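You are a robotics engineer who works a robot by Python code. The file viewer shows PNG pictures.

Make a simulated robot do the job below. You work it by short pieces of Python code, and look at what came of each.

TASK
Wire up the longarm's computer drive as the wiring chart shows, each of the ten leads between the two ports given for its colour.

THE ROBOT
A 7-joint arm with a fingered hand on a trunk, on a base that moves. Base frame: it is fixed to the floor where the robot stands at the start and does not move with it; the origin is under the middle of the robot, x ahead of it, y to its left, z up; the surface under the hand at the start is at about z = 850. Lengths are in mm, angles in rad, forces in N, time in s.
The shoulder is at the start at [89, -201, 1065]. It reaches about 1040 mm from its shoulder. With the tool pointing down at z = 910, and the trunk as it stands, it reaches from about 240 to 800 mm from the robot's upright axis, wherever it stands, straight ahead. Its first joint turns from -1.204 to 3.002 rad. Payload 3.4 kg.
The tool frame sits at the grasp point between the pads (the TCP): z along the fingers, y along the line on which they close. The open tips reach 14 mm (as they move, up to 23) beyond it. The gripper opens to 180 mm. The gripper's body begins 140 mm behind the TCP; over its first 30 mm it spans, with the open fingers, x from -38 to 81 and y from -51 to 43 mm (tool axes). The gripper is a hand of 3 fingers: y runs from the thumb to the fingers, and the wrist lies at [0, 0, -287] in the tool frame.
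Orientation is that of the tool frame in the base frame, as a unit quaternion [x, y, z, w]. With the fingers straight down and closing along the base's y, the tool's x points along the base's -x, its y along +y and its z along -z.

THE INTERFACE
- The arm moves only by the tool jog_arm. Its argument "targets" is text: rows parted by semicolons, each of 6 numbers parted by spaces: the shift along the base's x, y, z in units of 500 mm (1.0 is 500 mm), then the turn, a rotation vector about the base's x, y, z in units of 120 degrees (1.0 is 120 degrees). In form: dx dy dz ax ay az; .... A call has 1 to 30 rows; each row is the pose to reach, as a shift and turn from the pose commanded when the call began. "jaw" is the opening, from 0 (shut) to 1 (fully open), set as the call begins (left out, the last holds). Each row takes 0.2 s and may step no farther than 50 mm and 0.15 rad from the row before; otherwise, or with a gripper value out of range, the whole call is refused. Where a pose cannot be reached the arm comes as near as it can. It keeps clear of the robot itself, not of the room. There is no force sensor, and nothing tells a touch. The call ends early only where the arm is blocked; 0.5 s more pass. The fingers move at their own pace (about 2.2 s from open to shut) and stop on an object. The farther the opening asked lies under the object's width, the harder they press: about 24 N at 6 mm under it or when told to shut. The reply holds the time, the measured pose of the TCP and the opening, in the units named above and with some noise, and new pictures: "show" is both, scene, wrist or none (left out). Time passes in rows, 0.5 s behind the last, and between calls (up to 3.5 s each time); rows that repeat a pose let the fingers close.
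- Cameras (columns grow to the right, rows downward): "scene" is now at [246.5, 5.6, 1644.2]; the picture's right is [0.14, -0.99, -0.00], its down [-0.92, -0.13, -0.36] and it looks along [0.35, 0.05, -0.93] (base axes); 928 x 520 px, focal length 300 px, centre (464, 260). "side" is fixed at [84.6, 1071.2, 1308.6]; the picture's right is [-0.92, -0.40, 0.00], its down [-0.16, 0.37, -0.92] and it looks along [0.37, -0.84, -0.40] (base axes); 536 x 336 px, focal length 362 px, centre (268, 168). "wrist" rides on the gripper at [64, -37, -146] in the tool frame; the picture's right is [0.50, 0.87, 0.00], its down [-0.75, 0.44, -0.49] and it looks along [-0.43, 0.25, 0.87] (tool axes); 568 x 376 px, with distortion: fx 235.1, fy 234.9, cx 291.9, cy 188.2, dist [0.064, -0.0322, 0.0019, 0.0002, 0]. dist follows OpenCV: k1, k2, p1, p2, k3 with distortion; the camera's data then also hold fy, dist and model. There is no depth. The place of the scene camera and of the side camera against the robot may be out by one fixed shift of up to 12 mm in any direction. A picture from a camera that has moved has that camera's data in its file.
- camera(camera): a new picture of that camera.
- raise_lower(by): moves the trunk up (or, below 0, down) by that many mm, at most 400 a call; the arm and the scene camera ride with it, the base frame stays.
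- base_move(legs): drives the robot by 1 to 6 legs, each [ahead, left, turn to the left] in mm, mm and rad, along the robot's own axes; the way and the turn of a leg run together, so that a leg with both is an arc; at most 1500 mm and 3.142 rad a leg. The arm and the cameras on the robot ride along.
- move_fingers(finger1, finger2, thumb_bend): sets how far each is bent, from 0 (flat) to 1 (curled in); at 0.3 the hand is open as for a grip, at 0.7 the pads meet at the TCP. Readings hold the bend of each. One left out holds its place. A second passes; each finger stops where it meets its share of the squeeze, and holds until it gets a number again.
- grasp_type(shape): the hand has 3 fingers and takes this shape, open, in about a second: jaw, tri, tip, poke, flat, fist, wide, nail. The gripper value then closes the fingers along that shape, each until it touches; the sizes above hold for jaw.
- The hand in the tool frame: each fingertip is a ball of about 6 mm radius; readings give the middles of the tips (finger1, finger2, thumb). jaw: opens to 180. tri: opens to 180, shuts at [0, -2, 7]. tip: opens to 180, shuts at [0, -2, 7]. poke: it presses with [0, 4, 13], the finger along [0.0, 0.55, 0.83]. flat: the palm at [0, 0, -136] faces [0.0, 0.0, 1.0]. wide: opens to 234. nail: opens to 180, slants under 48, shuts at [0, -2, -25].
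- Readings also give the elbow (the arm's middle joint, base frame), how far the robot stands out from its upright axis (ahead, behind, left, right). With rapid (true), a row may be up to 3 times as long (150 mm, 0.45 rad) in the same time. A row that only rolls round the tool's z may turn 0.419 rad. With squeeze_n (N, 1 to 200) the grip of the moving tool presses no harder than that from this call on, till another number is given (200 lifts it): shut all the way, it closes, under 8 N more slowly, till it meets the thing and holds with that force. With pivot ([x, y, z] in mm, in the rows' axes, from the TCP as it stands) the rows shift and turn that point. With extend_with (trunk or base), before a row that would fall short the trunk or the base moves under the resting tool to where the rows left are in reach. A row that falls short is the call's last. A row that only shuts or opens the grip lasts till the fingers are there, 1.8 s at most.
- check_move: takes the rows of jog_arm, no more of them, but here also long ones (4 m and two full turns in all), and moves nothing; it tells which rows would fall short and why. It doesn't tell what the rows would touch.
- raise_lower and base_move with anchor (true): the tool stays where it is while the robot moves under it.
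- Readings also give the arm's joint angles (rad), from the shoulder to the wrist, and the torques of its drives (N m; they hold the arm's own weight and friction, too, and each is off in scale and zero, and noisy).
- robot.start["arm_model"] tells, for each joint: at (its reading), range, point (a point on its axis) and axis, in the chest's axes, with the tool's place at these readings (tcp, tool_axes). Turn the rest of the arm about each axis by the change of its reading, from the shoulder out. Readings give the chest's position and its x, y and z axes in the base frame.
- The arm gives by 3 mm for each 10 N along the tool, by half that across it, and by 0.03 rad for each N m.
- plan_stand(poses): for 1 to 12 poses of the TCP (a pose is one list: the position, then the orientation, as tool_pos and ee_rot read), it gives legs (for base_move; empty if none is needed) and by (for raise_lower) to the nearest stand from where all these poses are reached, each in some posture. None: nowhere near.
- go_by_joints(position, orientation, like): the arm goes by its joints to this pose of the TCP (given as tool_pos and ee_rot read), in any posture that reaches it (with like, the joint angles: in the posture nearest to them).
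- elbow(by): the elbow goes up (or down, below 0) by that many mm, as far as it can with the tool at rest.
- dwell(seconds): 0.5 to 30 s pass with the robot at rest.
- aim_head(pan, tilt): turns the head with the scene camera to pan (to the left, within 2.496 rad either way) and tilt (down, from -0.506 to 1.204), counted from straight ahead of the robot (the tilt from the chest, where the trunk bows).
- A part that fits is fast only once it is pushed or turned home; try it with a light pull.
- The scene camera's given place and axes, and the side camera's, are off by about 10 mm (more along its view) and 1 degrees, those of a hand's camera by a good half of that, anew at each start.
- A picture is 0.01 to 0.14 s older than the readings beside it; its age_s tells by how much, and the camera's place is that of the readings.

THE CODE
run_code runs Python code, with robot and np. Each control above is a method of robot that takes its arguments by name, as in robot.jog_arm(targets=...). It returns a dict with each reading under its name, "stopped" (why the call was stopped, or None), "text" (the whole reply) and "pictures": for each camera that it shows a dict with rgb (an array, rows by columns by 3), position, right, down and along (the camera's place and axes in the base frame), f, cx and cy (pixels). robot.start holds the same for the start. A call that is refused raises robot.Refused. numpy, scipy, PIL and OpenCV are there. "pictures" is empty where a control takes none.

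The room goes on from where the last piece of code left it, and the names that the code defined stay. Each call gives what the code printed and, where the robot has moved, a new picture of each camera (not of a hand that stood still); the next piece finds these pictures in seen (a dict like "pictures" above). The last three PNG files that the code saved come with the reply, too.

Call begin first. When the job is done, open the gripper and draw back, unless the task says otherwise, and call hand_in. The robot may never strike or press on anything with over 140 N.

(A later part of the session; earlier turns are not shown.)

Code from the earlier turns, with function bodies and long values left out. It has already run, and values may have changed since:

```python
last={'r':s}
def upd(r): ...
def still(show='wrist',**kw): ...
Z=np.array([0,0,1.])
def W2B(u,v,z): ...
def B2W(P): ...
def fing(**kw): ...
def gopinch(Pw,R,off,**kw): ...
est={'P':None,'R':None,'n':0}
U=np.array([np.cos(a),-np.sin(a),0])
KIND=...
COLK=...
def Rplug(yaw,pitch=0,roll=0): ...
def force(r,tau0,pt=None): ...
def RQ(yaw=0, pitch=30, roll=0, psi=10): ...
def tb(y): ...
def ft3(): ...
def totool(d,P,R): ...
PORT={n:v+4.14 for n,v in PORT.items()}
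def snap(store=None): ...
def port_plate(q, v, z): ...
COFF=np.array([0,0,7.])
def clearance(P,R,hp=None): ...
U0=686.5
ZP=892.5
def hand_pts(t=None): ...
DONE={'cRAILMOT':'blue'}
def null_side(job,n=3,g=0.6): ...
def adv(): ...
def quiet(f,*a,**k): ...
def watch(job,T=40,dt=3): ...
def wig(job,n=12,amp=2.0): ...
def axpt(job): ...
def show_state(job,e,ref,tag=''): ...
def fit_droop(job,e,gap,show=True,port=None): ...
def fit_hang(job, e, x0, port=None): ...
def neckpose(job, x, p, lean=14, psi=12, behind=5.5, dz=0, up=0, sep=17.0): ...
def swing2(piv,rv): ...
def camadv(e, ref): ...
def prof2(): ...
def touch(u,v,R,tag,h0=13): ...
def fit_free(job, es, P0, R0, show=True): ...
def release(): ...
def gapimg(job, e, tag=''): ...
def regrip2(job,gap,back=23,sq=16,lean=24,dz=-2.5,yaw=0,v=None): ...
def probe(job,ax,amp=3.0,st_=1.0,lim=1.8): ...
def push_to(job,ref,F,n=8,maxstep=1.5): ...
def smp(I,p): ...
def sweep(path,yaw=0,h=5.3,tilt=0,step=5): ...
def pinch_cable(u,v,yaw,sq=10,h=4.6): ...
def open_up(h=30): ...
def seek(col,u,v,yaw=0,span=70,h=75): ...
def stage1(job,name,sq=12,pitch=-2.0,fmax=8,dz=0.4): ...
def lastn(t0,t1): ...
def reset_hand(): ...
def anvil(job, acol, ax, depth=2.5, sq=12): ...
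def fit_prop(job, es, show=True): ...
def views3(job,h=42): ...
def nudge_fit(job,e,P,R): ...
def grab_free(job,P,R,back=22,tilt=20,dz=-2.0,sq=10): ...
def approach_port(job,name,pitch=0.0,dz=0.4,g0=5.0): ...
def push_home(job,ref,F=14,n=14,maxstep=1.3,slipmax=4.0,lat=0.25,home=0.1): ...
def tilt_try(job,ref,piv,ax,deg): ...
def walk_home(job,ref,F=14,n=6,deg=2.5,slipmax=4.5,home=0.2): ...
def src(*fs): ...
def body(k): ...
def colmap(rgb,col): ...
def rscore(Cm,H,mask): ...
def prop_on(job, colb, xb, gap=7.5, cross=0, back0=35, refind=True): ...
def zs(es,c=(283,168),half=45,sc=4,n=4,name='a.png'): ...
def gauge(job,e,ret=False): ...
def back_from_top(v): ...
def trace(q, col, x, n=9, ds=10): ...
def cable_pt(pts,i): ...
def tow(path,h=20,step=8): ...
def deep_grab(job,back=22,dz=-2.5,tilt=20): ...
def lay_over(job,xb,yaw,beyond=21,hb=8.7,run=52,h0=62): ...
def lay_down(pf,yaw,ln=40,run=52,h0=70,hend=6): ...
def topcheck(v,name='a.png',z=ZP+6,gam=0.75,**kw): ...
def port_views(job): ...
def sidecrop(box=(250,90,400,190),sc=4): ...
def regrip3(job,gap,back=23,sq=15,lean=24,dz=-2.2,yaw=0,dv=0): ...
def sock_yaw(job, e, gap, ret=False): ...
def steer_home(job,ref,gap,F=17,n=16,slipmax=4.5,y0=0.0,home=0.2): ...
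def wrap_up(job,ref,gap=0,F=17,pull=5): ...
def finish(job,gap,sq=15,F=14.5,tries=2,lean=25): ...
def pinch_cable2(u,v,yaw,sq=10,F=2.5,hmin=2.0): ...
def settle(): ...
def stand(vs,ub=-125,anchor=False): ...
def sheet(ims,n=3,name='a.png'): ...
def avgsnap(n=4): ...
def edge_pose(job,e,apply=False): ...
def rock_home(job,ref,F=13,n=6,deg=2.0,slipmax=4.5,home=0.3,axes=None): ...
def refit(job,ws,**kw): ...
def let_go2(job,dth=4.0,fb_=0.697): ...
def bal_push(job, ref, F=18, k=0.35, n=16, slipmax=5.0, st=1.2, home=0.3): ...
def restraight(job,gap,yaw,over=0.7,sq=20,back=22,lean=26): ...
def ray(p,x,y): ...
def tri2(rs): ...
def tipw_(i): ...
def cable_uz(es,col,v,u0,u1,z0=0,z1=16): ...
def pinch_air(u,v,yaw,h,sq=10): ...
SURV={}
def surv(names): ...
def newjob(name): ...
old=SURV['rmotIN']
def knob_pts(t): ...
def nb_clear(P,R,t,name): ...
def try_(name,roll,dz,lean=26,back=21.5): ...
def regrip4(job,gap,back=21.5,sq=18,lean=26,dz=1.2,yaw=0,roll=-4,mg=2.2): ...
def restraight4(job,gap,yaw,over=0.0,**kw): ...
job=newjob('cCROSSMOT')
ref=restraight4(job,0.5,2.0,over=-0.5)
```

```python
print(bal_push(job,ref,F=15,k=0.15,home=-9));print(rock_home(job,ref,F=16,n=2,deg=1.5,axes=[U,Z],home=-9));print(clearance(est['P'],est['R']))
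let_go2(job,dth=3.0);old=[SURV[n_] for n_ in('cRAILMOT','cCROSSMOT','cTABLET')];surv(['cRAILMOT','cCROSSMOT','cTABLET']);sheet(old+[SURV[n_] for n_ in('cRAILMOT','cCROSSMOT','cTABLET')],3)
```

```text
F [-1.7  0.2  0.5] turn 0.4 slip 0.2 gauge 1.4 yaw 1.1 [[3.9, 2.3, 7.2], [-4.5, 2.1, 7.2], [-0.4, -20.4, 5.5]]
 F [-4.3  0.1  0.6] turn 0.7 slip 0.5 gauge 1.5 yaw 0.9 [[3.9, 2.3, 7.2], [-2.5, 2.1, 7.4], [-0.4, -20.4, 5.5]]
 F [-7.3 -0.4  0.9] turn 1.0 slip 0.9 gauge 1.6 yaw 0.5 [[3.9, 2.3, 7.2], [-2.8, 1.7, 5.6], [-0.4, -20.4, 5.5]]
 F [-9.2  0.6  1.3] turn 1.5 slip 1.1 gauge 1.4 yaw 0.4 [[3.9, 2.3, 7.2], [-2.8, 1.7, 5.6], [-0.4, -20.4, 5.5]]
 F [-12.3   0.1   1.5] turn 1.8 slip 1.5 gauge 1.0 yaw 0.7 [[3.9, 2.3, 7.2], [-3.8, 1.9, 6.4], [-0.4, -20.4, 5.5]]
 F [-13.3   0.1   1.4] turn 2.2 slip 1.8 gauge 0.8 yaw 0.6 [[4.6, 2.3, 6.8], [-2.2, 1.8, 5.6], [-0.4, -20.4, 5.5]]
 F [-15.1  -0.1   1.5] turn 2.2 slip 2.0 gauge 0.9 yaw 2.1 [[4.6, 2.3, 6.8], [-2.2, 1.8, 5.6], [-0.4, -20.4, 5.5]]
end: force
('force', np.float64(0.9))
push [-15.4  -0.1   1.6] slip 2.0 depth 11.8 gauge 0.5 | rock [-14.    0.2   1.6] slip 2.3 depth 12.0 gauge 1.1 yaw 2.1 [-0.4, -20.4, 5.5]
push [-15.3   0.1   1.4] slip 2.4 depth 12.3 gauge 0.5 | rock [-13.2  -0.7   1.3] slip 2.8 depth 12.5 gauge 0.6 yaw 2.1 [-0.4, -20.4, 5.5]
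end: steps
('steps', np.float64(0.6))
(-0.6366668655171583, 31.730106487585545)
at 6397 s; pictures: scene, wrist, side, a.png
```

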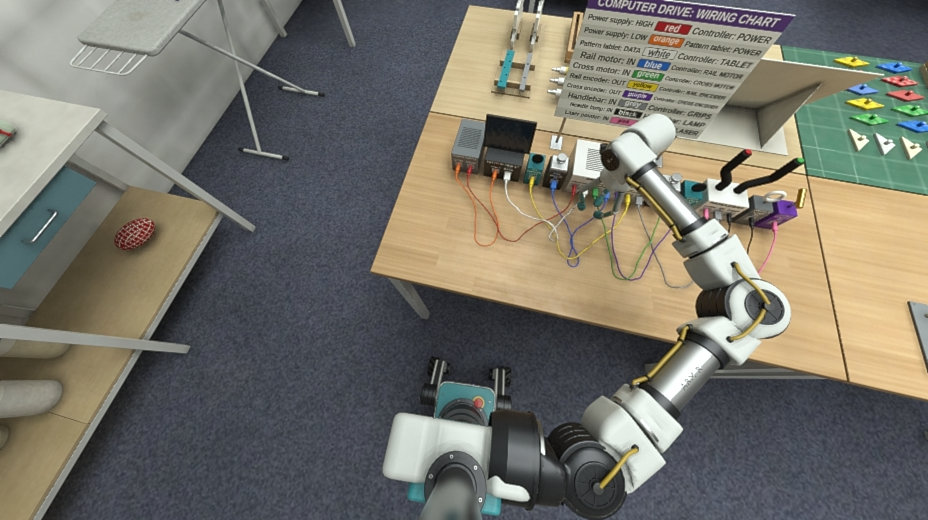

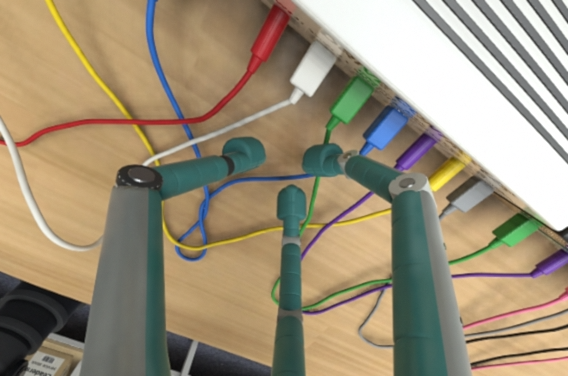

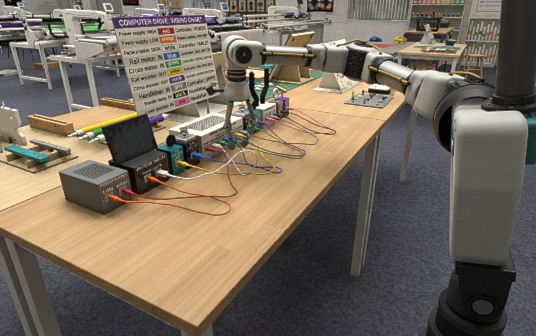

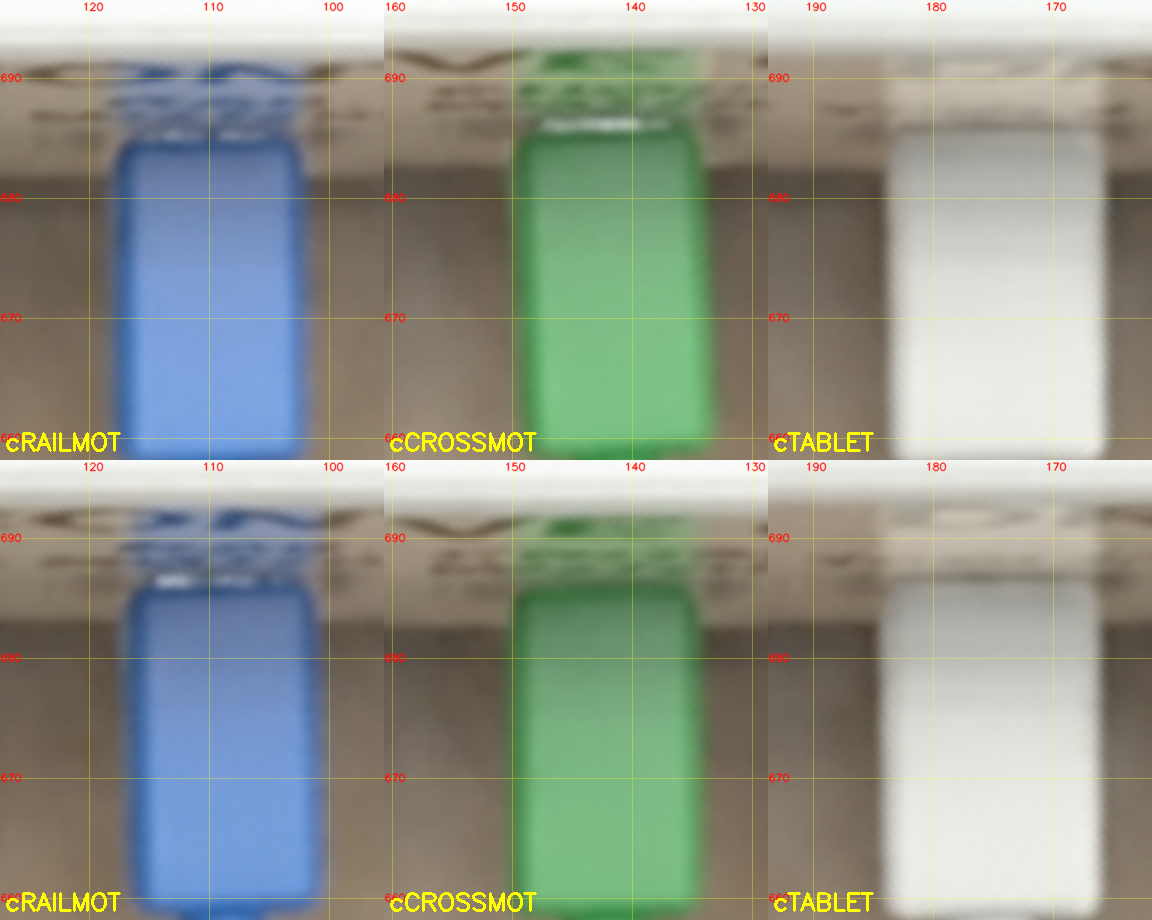

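```python
for roll in(0,2): try_('cRAILMOT',roll,1.2)
gopinch(W2B(U0-82,150,928),RQ(0,3,0,175),COFF)
job=newjob('cRAILMOT');ref=restraight4(job,0.4,1.0,over=0.0,roll=1);print(clearance(est['P'],est['R']))
print(bal_push(job,ref,F=15,k=0.15,home=-9));print(rock_home(job,ref,F=16,n=2,deg=1.5,axes=[U,Z],home=-9));print(clearance(est['P'],est['R']))
```

```text
cRAILMOT roll 0 dz 1.2 open [(3.8, 'cCROSSMOT'), (2.9, 'cCROSSMOT'), (2.6, 'cCROSSENC')] tips z [-1.6  4.   1.2]
cRAILMOT roll 0 dz 1.2 shut [(4.8, 'cCROSSMOT'), (4.4, 'cCROSSMOT'), (6.0, 'cCROSSENC')] tips z [-0.6  3.   1.2]
cRAILMOT roll 2 dz 1.2 open [(3.8, 'cCROSSMOT'), (3.3, 'cCROSSMOT'), (2.0, 'cCROSSENC')] tips z [-1.1  4.6  0.7]
cRAILMOT roll 2 dz 1.2 shut [(4.9, 'cCROSSMOT'), (4.9, 'cCROSSMOT'), (5.4, 'cCROSSENC')] tips z [-0.1  3.4  0.8]
plate [-2.6  0.2] [-1.7 -0.4] [[5.8, 3.4, 6.6], [-6.4, 3.6, 6.8], [0.2, -26.5, 6.9]]
4 N [[4.6, 2.6, 6.5], [-4.3, 2.9, 6.8], [0.2, -23.8, 7.3]] [ 0.5 -0.2 -1. ]
10 N [[5.1, 2.3, 6.8], [-4.3, 2.3, 7.5], [0.2, -21.8, 7.2]] [ 0.7 -0.8 -1.6]
18 N [[4.0, 1.3, 6.5], [-2.7, 1.4, 6.7], [-0.5, -20.6, 5.7]] [ 0.7 -1.  -1.8]
[ 2.1 -0.4  0.5]
[ 1.1 -0.2 -0.6]
yaw -3.0 gauge 1.5
(7.563599425323535, 33.78766603943791)
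 F [-0.6  1.6 -1.3] turn 0.4 slip 0.2 gauge 1.5 yaw -2.0 [[3.8, 3.6, 6.2], [-3.5, 2.8, 7.0], [-0.1, -19.7, 5.5]]
 F [-5.   1.1  0.5] turn 0.5 slip 0.5 gauge 1.1 yaw -2.2 [[4.4, 2.4, 5.7], [-3.5, 2.8, 7.0], [-0.1, -20.4, 6.8]]
 F [-7.7  0.8  0.7] turn 1.1 slip 0.9 gauge 1.3 yaw -1.5 [[4.6, 2.0, 7.5], [-3.2, 2.1, 7.0], [-0.1, -20.4, 6.8]]
 F [-8.5  0.3  0.7] turn 1.6 slip 1.1 gauge -1.5 yaw -1.3 [[4.6, 2.0, 7.5], [-2.1, 2.9, 6.3], [-0.1, -20.4, 6.8]]
 F [-11.3   0.7   1.6] turn 1.7 slip 1.5 gauge -1.5 yaw -0.7 [[4.6, 2.0, 7.5], [-2.1, 2.9, 6.3], [-0.1, -20.4, 6.8]]
 F [-14.    0.9   1.8] turn 2.1 slip 1.8 gauge 0.8 yaw -1.5 [[6.2, 2.5, 6.8], [-1.4, 1.4, 6.1], [-0.1, -20.4, 6.8]]
 F [-13.9   0.8   1.7] turn 2.2 slip 1.9 gauge 0.7 yaw -1.3 [[6.2, 2.5, 6.8], [-1.4, 1.4, 6.1], [-0.1, -20.4, 6.8]]
 F [-15.2   0.9   1.4] turn 2.2 slip 2.0 gauge 0.6 yaw -1.7 [[6.2, 2.5, 6.8], [-1.4, 1.4, 6.1], [-0.1, -20.4, 6.8]]
end: force
('force', np.float64(0.6))
push [-15.5   1.    1.7] slip 2.1 depth 11.9 gauge 0.8 | rock [-13.8   0.9  -0.1] slip 2.3 depth 12.2 gauge -1.5 yaw -1.3 [-0.1, -20.4, 6.8]
push [-15.8   1.2   1.2] slip 2.4 depth 12.3 gauge -1.5 | rock [-16.    0.9   1.2] slip 3.0 depth 11.7 gauge 0.5 yaw -1.8 [-0.1, -20.4, 6.8]
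end: steps
('steps', np.float64(0.5))
(-0.776667974309782, 32.292210276730884)
at 6429 s; pictures: scene, wrist, side, b.png, a.png
```

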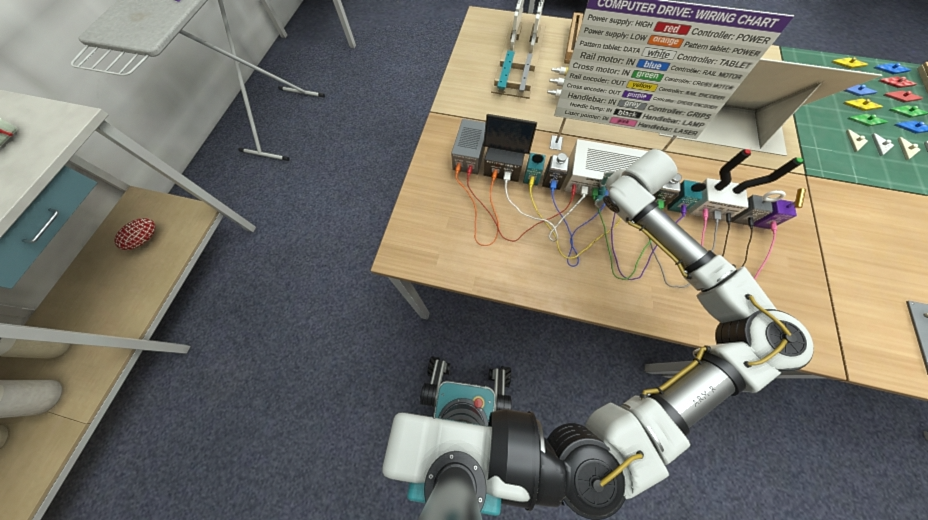

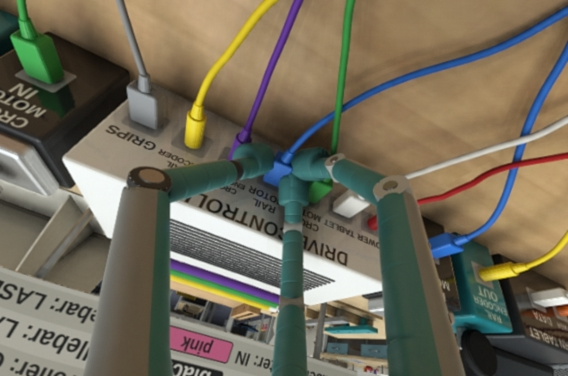

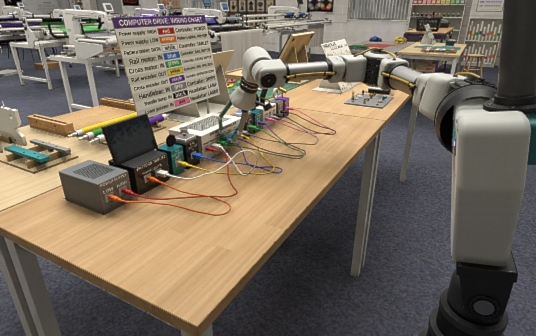

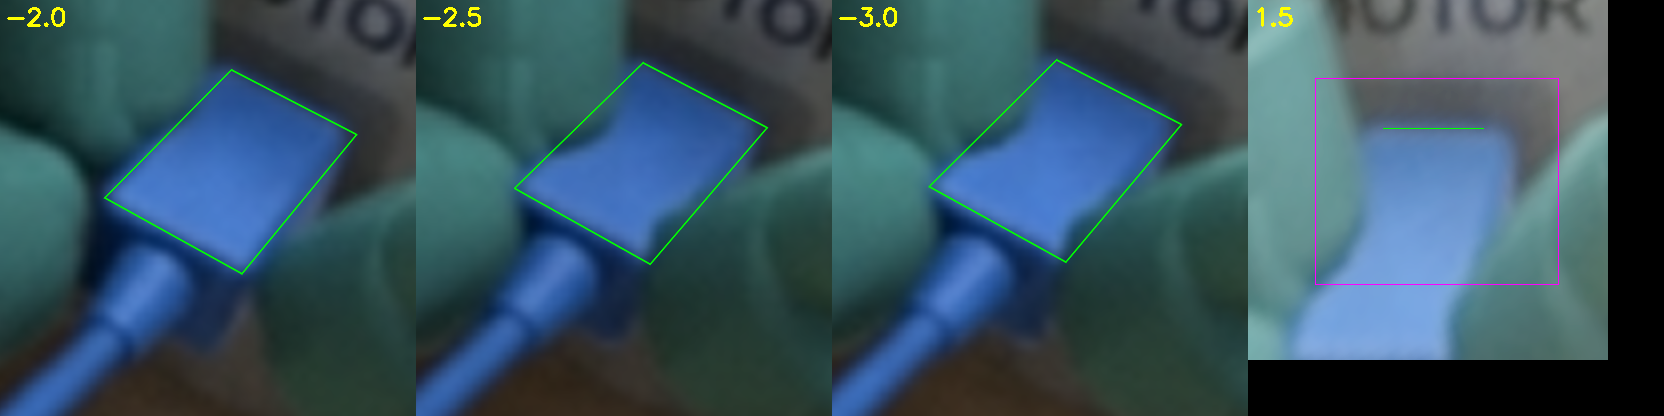

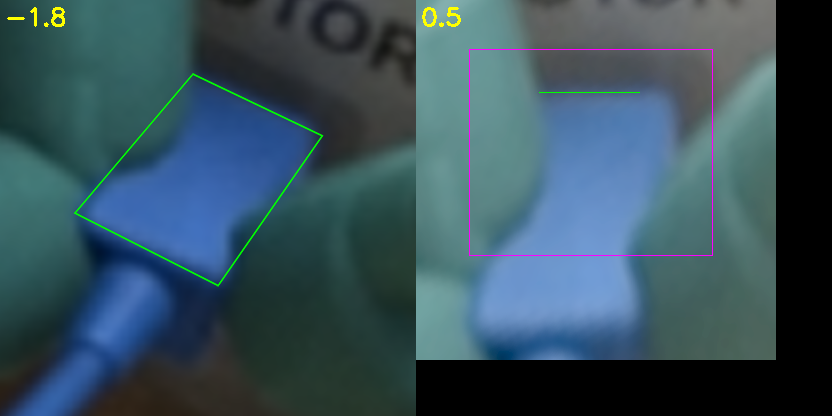

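```python
let_go2(job,dth=3.0);surv(['cCROSSENC','cRAILMOT','cCROSSMOT'])
```

```text
at 6450 s; pictures: scene, wrist, side, a.png
```

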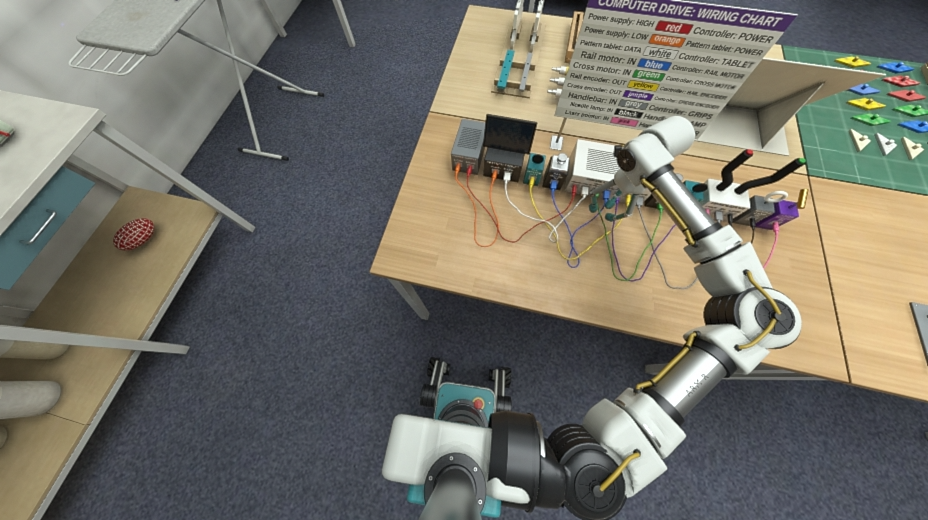

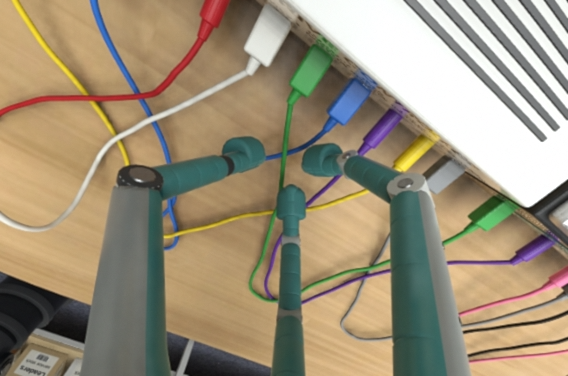

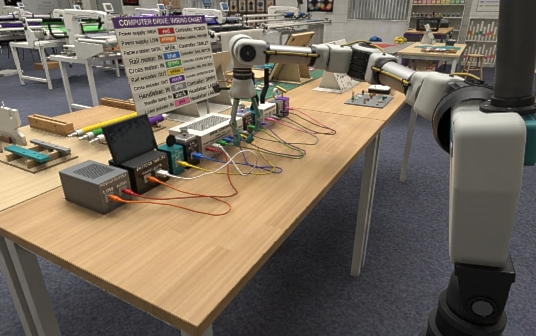

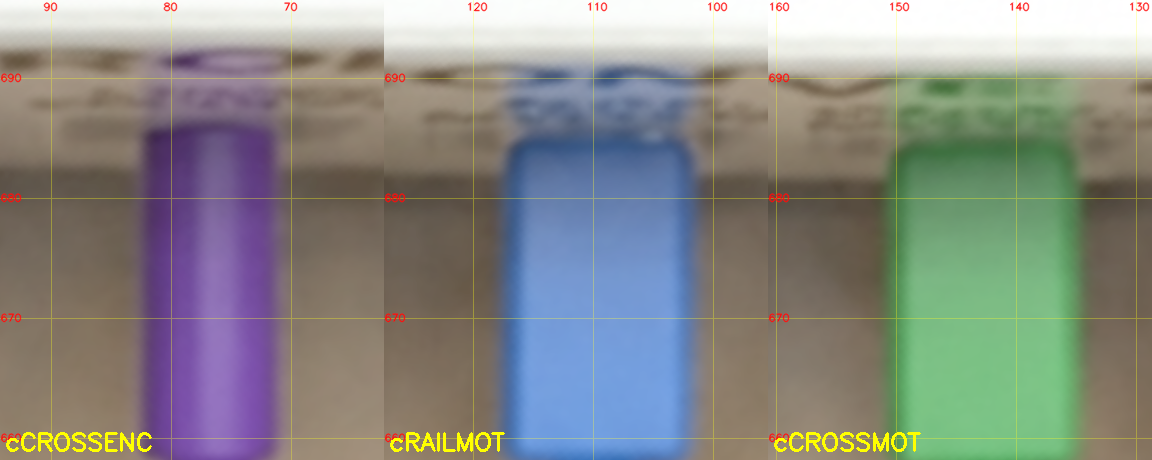

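```python
back_from_top(160);gopinch(W2B(480,220,1000),RQ(0,8,0,0),COFF,step=30);stand(420)
gopinch(W2B(U0-150,500,970),RQ(0,8,0,0),COFF,step=30)
surv(['psLOW','psHIGH','tabPOWER','tabDATA'])
```

```text
base at [-66.2, 629.9, 0.006] tool [ 478.  452. 1006.]
at 6484 s; pictures: scene, wrist, side, a.png
```

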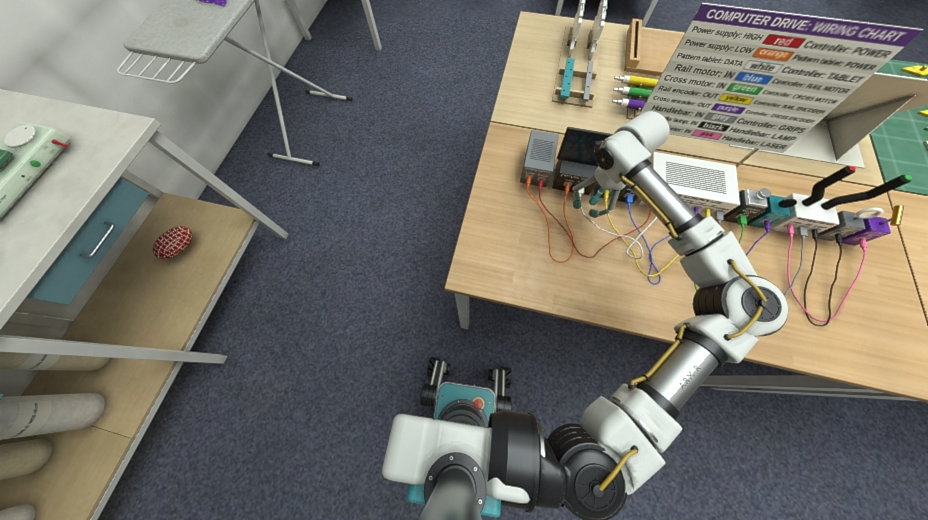

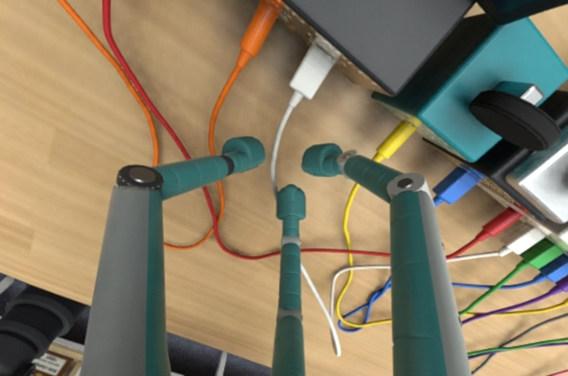

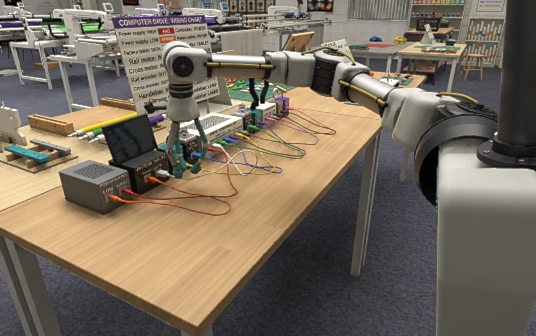

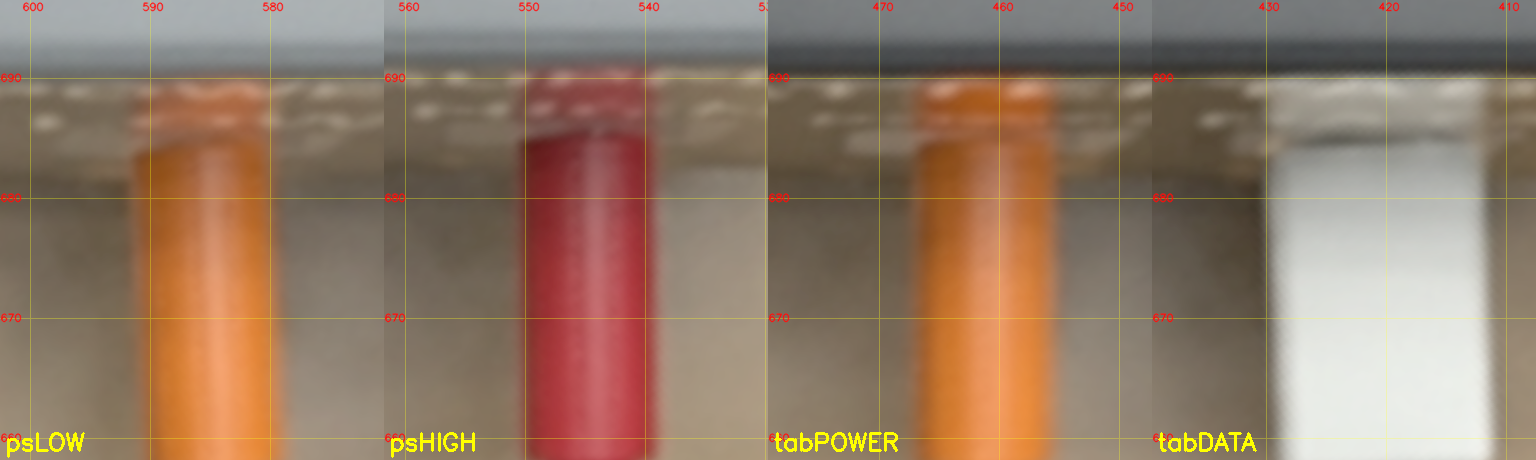

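```python
job=newjob('tabDATA');ref=restraight4(job,0.4,2.0,over=0.0,roll=1,dz=-0.4,sq=20,lean=25,mg=3);print(clearance(est['P'],est['R']))
print(bal_push(job,ref,F=15,k=0.15,home=-9));print(rock_home(job,ref,F=16,n=2,deg=1.5,axes=[U,Z],home=-9));print(clearance(est['P'],est['R']))
```

```text
plate [-0.2 -0.2] [0.4 0.1] [[6.0, 2.9, 8.0], [-5.6, 2.1, 6.9], [0.2, -28.9, 8.2]]
4 N [[4.2, 2.9, 8.0], [-5.0, 2.1, 8.0], [0.5, -25.1, 6.7]] [ 0.6  0.  -1. ]
10 N [[4.2, 2.0, 7.5], [-4.3, 2.1, 6.4], [0.5, -23.9, 7.2]] [ 0.7 -0.5 -1.1]
20 N [[2.6, 2.1, 6.9], [-4.3, 2.1, 6.4], [-0.5, -22.7, 5.8]] [ 1.2 -1.1 -1.3]
[ 0.1  0.1 -0.7]
[0.5 0.4 0.5]
yaw -1.0 gauge 0.1
(6.088002648599145, 31.2159150719458)
 F [-1.7  0.6  0.6] turn 0.4 slip 0.2 gauge 0.2 yaw -0.6 [[2.6, 2.1, 6.9], [-3.0, 1.8, 7.6], [0.2, -22.1, 5.5]]
 F [-2.6  0.8  0.8] turn 0.6 slip 0.3 gauge 0.2 yaw -0.2 [[4.2, 2.2, 7.2], [-3.0, 1.8, 7.6], [0.2, -22.1, 5.5]]
 F [-5.1  0.5  0.9] turn 0.8 slip 0.6 gauge 0.3 yaw -0.5 [[4.2, 2.2, 7.2], [-3.0, 1.8, 7.6], [0.2, -23.0, 6.3]]
 F [-8.2  0.1  1.2] turn 1.2 slip 0.9 gauge 0.3 yaw 0.3 [[4.2, 2.2, 7.2], [-3.0, 1.8, 7.6], [0.2, -23.0, 6.3]]
 F [-11.    0.8   0.6] turn 1.6 slip 1.2 gauge 0.0 yaw -0.4 [[4.2, 2.2, 7.2], [-3.0, 1.8, 7.6], [0.2, -23.0, 6.3]]
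 F [-13.3   0.6   1.9] turn 2.0 slip 1.8 gauge 0.0 yaw 1.4 [[5.1, 2.5, 6.6], [-2.1, 1.5, 6.5], [0.2, -23.0, 6.3]]
 F [-13.3  -0.3   0.5] turn 2.2 slip 1.9 gauge -0.1 yaw 1.0 [[5.1, 2.5, 6.6], [-2.1, 1.5, 6.5], [0.2, -23.0, 6.3]]
 F [-16.3  -0.7   2. ] turn 2.2 slip 2.3 gauge -0.3 yaw -0.1 [[4.7, 1.4, 7.2], [-1.3, 1.3, 7.5], [0.2, -23.0, 6.3]]
end: force
('force', np.float64(-0.3))
push [-15.5  -0.8   2.1] slip 2.2 depth 9.2 gauge -0.4 | rock [-15.   -0.4   2.3] slip 2.1 depth 9.4 gauge -0.3 yaw 1.8 [0.2, -23.0, 6.3]
push [-17.8   0.6   0.8] slip 2.3 depth 9.2 gauge -0.5 | rock [-15.2   0.3   1.9] slip 2.2 depth 10.1 gauge -0.4 yaw 1.4 [-0.2, -24.0, 5.9]
end: steps
('steps', np.float64(-0.4))
(-1.9721589222438367, 30.78027648271484)
at 6517 s; pictures: scene, wrist, side, b.png, a.png
```

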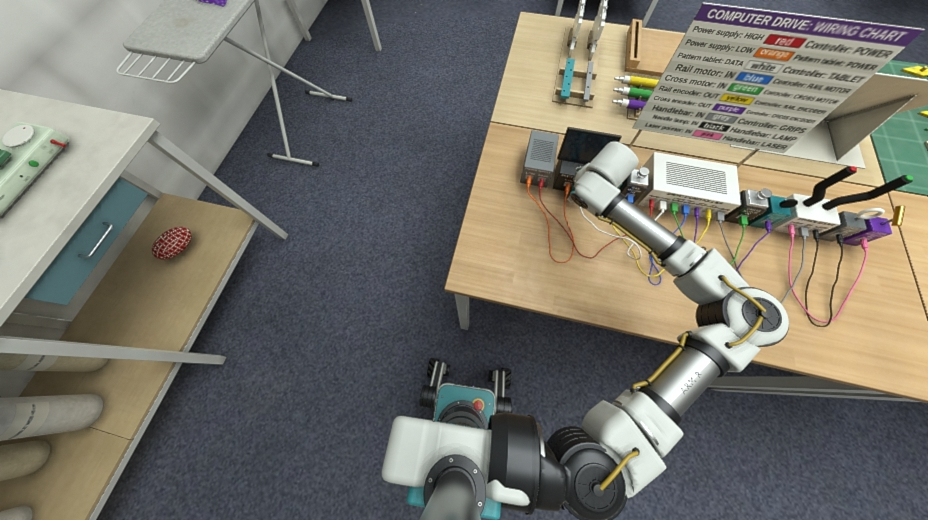

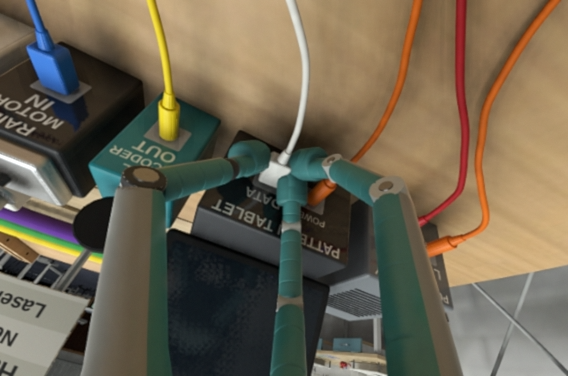

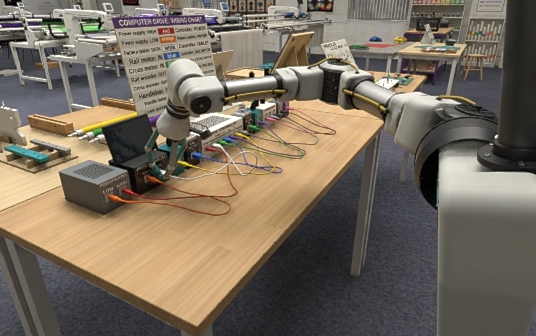

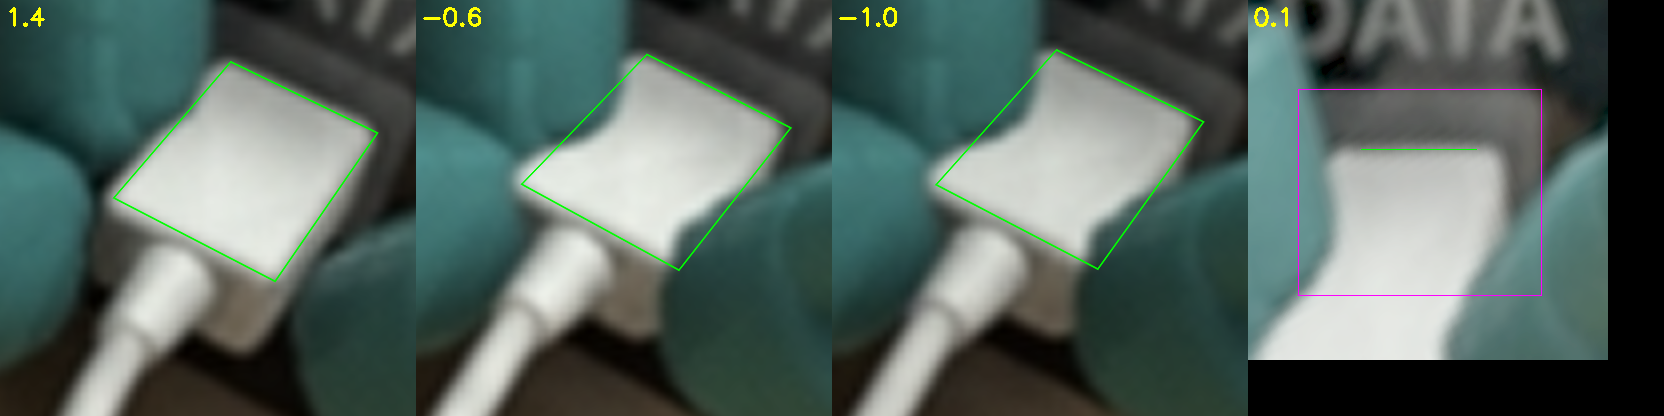

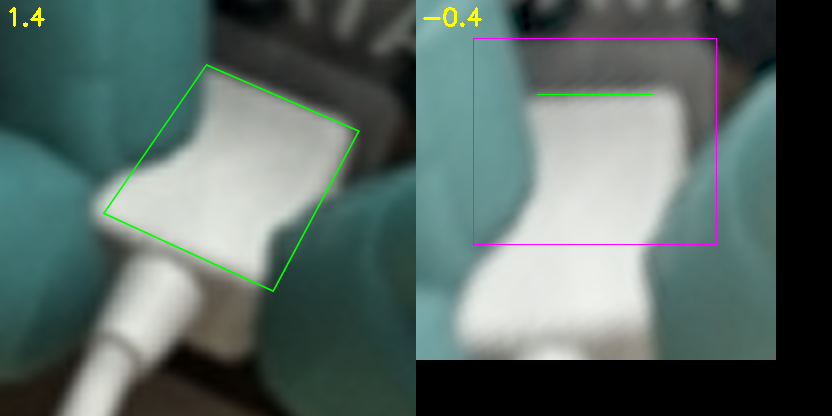

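```python
let_go2(job);surv(['tabPOWER','tabDATA','rencOUT'])
```

```text
at 6541 s; pictures: scene, wrist, side, a.png
```

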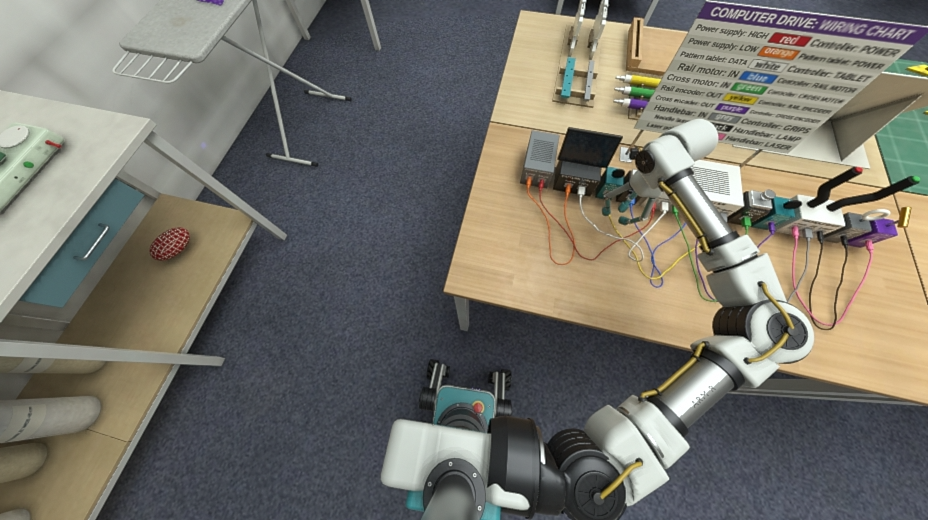

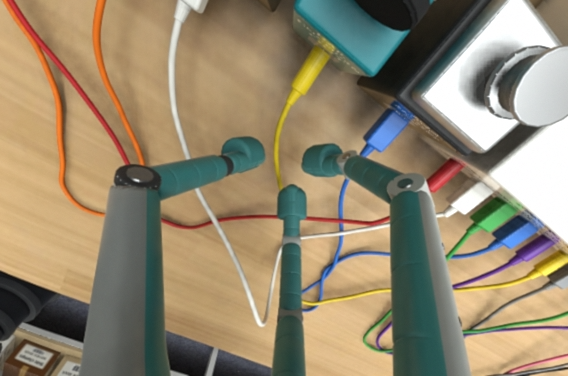

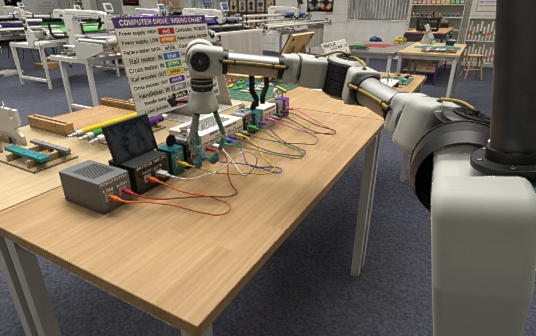

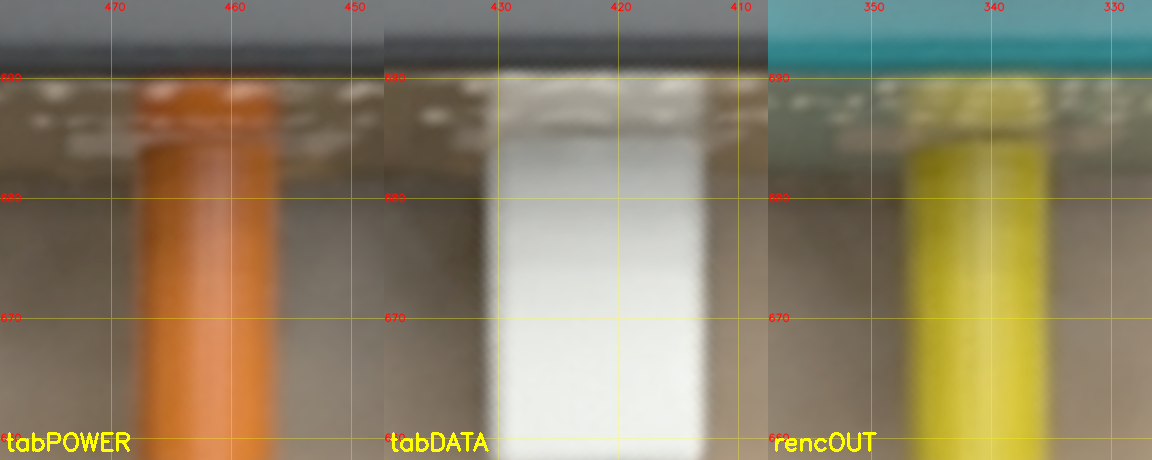

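```python
back_from_top(360);gopinch(W2B(480,440,1000),RQ(0,8,0,0),COFF,step=30);stand(-40)
gopinch(W2B(U0-150,40,970),RQ(0,8,0,0),COFF,step=30)
surv(['cRAILENC','cencOUT','cmotIN','GRIPS'])
```

```text
base at [-109.6, 175.0, 0.005] tool [ 478.  -14. 1008.]
at 6579 s; pictures: scene, wrist, side, a.png
```

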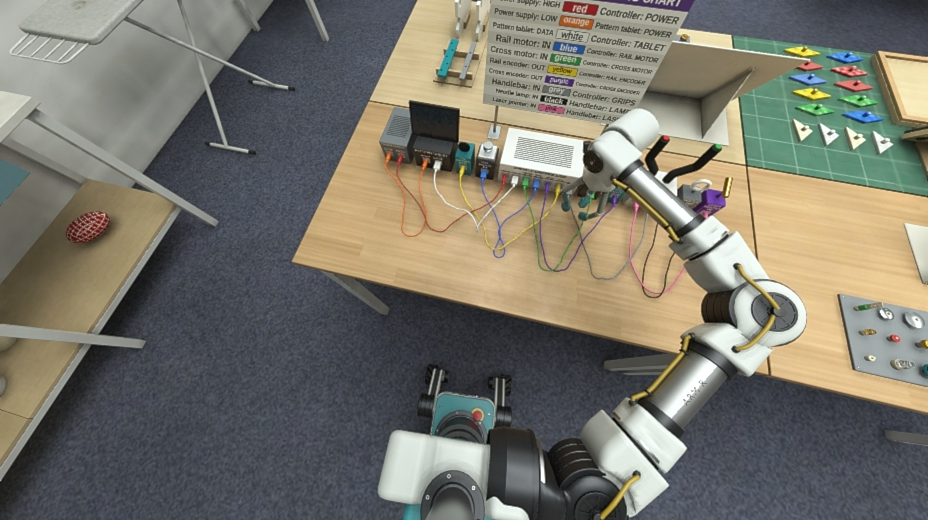

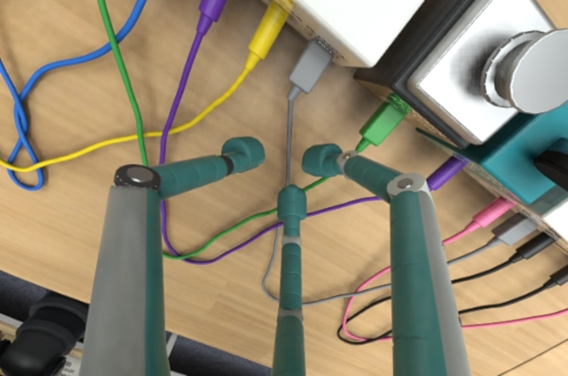

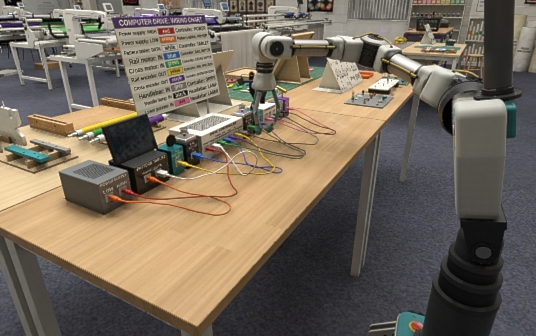

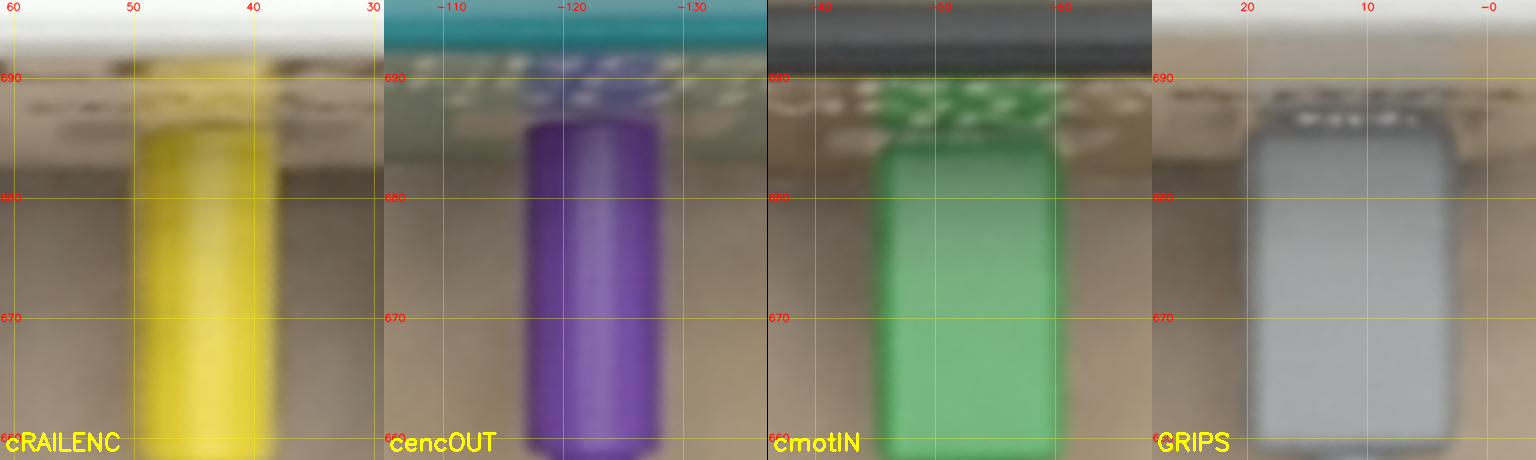

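```python
job=newjob('GRIPS');ref=restraight4(job,0.5,0.0,over=0.0,roll=1,dz=-0.4,sq=20,lean=26,mg=3);print(clearance(est['P'],est['R']))
print(bal_push(job,ref,F=15,k=0.15,home=-9));print(rock_home(job,ref,F=16,n=2,deg=1.5,axes=[U,Z],home=-9));print(clearance(est['P'],est['R']))
```

```text
plate [-1.1  1.3] [0.3 1. ] [[5.8, 3.2, 6.3], [-6.0, 3.2, 7.2], [0.1, -28.8, 7.1]]
4 N [[4.3, 2.3, 8.2], [-4.0, 2.4, 7.1], [0.0, -24.8, 7.0]] [-0.1 -0.5 -0. ]
10 N [[3.9, 1.5, 6.8], [-3.4, 1.4, 7.0], [0.0, -23.7, 5.9]] [ 0.6 -0.9 -0.8]
20 N [[3.9, 1.5, 6.8], [-4.1, 1.6, 7.4], [-1.0, -23.0, 6.4]] [ 0.9 -1.3 -0.7]
[-0.2  0.1  0.8]
yaw 2.8 gauge 0.2
(7.061751796689064, 31.866368545543878)
 F [-2.2  0.3 -0.4] turn 0.4 slip 0.2 gauge 0.2 yaw 2.4 [[3.9, 1.5, 6.8], [-4.1, 1.6, 7.4], [-1.0, -23.0, 6.4]]
 F [-5.4  0.7  1. ] turn 0.7 slip 0.5 gauge 0.0 yaw 1.9 [[3.9, 1.5, 6.8], [-4.1, 1.6, 7.4], [-1.0, -23.0, 6.4]]
 F [-9.2  0.7  0.4] turn 1.2 slip 1.0 gauge 0.0 yaw 2.6 [[4.8, 1.7, 7.8], [-1.2, 2.1, 6.8], [-1.0, -23.0, 6.4]]
 F [-11.9   0.8   1.4] turn 1.8 slip 1.3 gauge -0.2 yaw 2.9 [[4.8, 1.7, 7.8], [-1.2, 2.1, 6.8], [-1.0, -23.0, 6.4]]
 F [-13.    0.6   1.5] turn 2.2 slip 1.6 gauge -0.1 yaw 2.3 [[4.8, 1.7, 7.8], [-0.8, 1.8, 6.6], [-1.0, -23.0, 6.4]]
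 F [-15.2   0.9   1.1] turn 2.2 slip 1.9 gauge -0.6 yaw 3.1 [[5.2, 1.6, 6.8], [-0.8, 1.8, 6.6], [-1.0, -23.0, 6.4]]
end: force
('force', np.float64(-0.6))
push [-15.8   1.    1.5] slip 2.0 depth 8.1 gauge -0.7 | rock [-13.    0.2   0.8] slip 2.4 depth 8.7 gauge -0.6 yaw 2.5 [-1.0, -23.0, 6.4]
push [-15.2   0.9   1.4] slip 2.6 depth 9.1 gauge -0.7 | rock [-16.5   0.5   2.2] slip 3.1 depth 8.1 gauge -0.7 yaw 1.9 [-1.0, -23.0, 6.4]
end: steps
('steps', np.float64(-0.7))
(-0.9946755797653299, 31.063209121991463)
at 6610 s; pictures: scene, wrist, side, b.png, a.png
```

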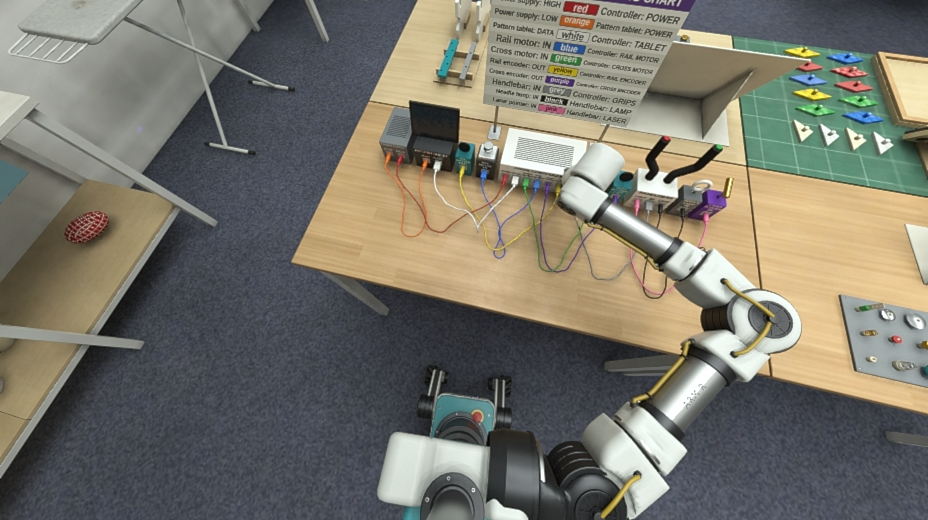

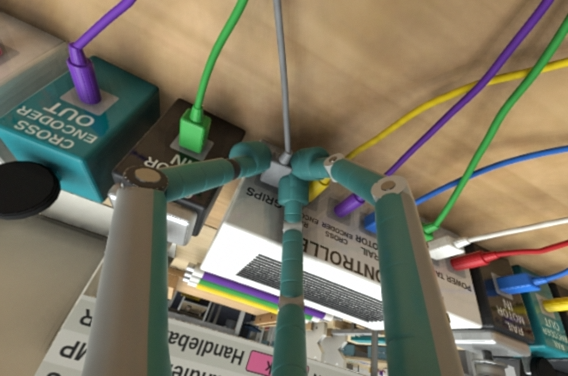

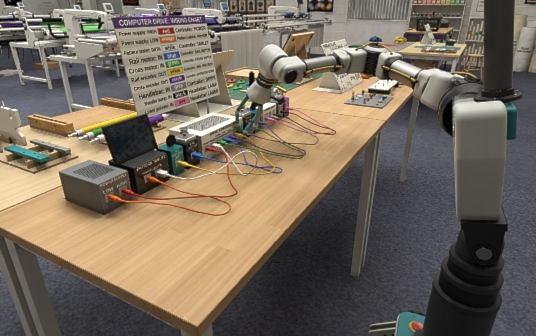

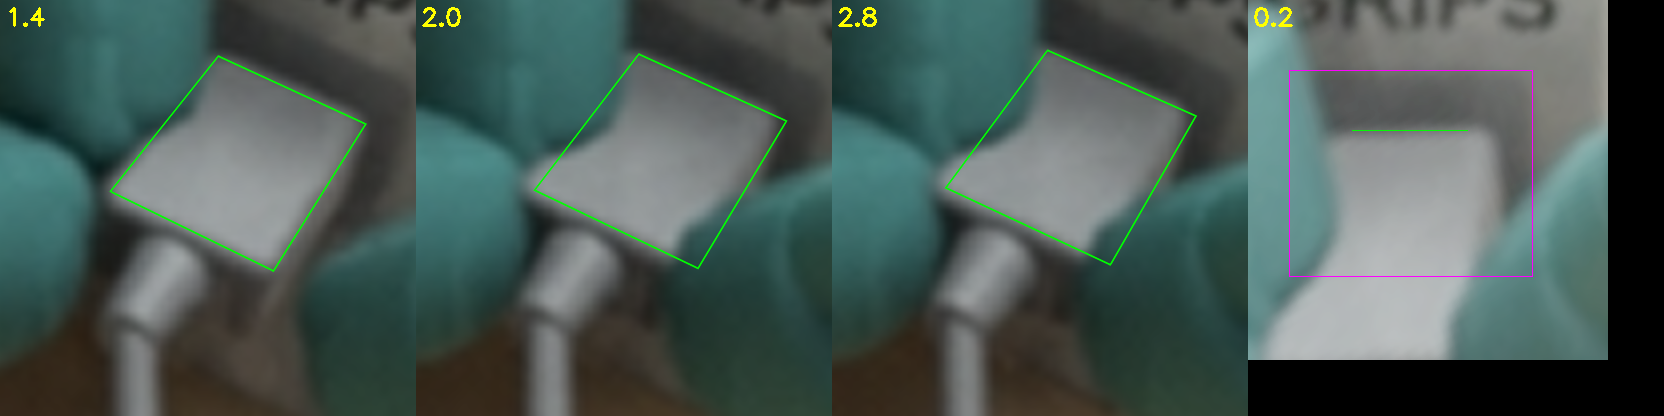

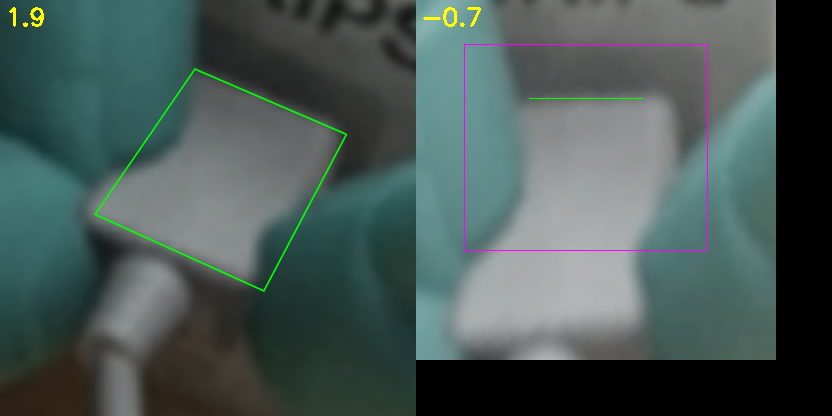

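```python
let_go2(job);surv(['cCROSSENC','cRAILENC','GRIPS','cmotIN'])
```

```text
at 6635 s; pictures: scene, wrist, side, a.png
```

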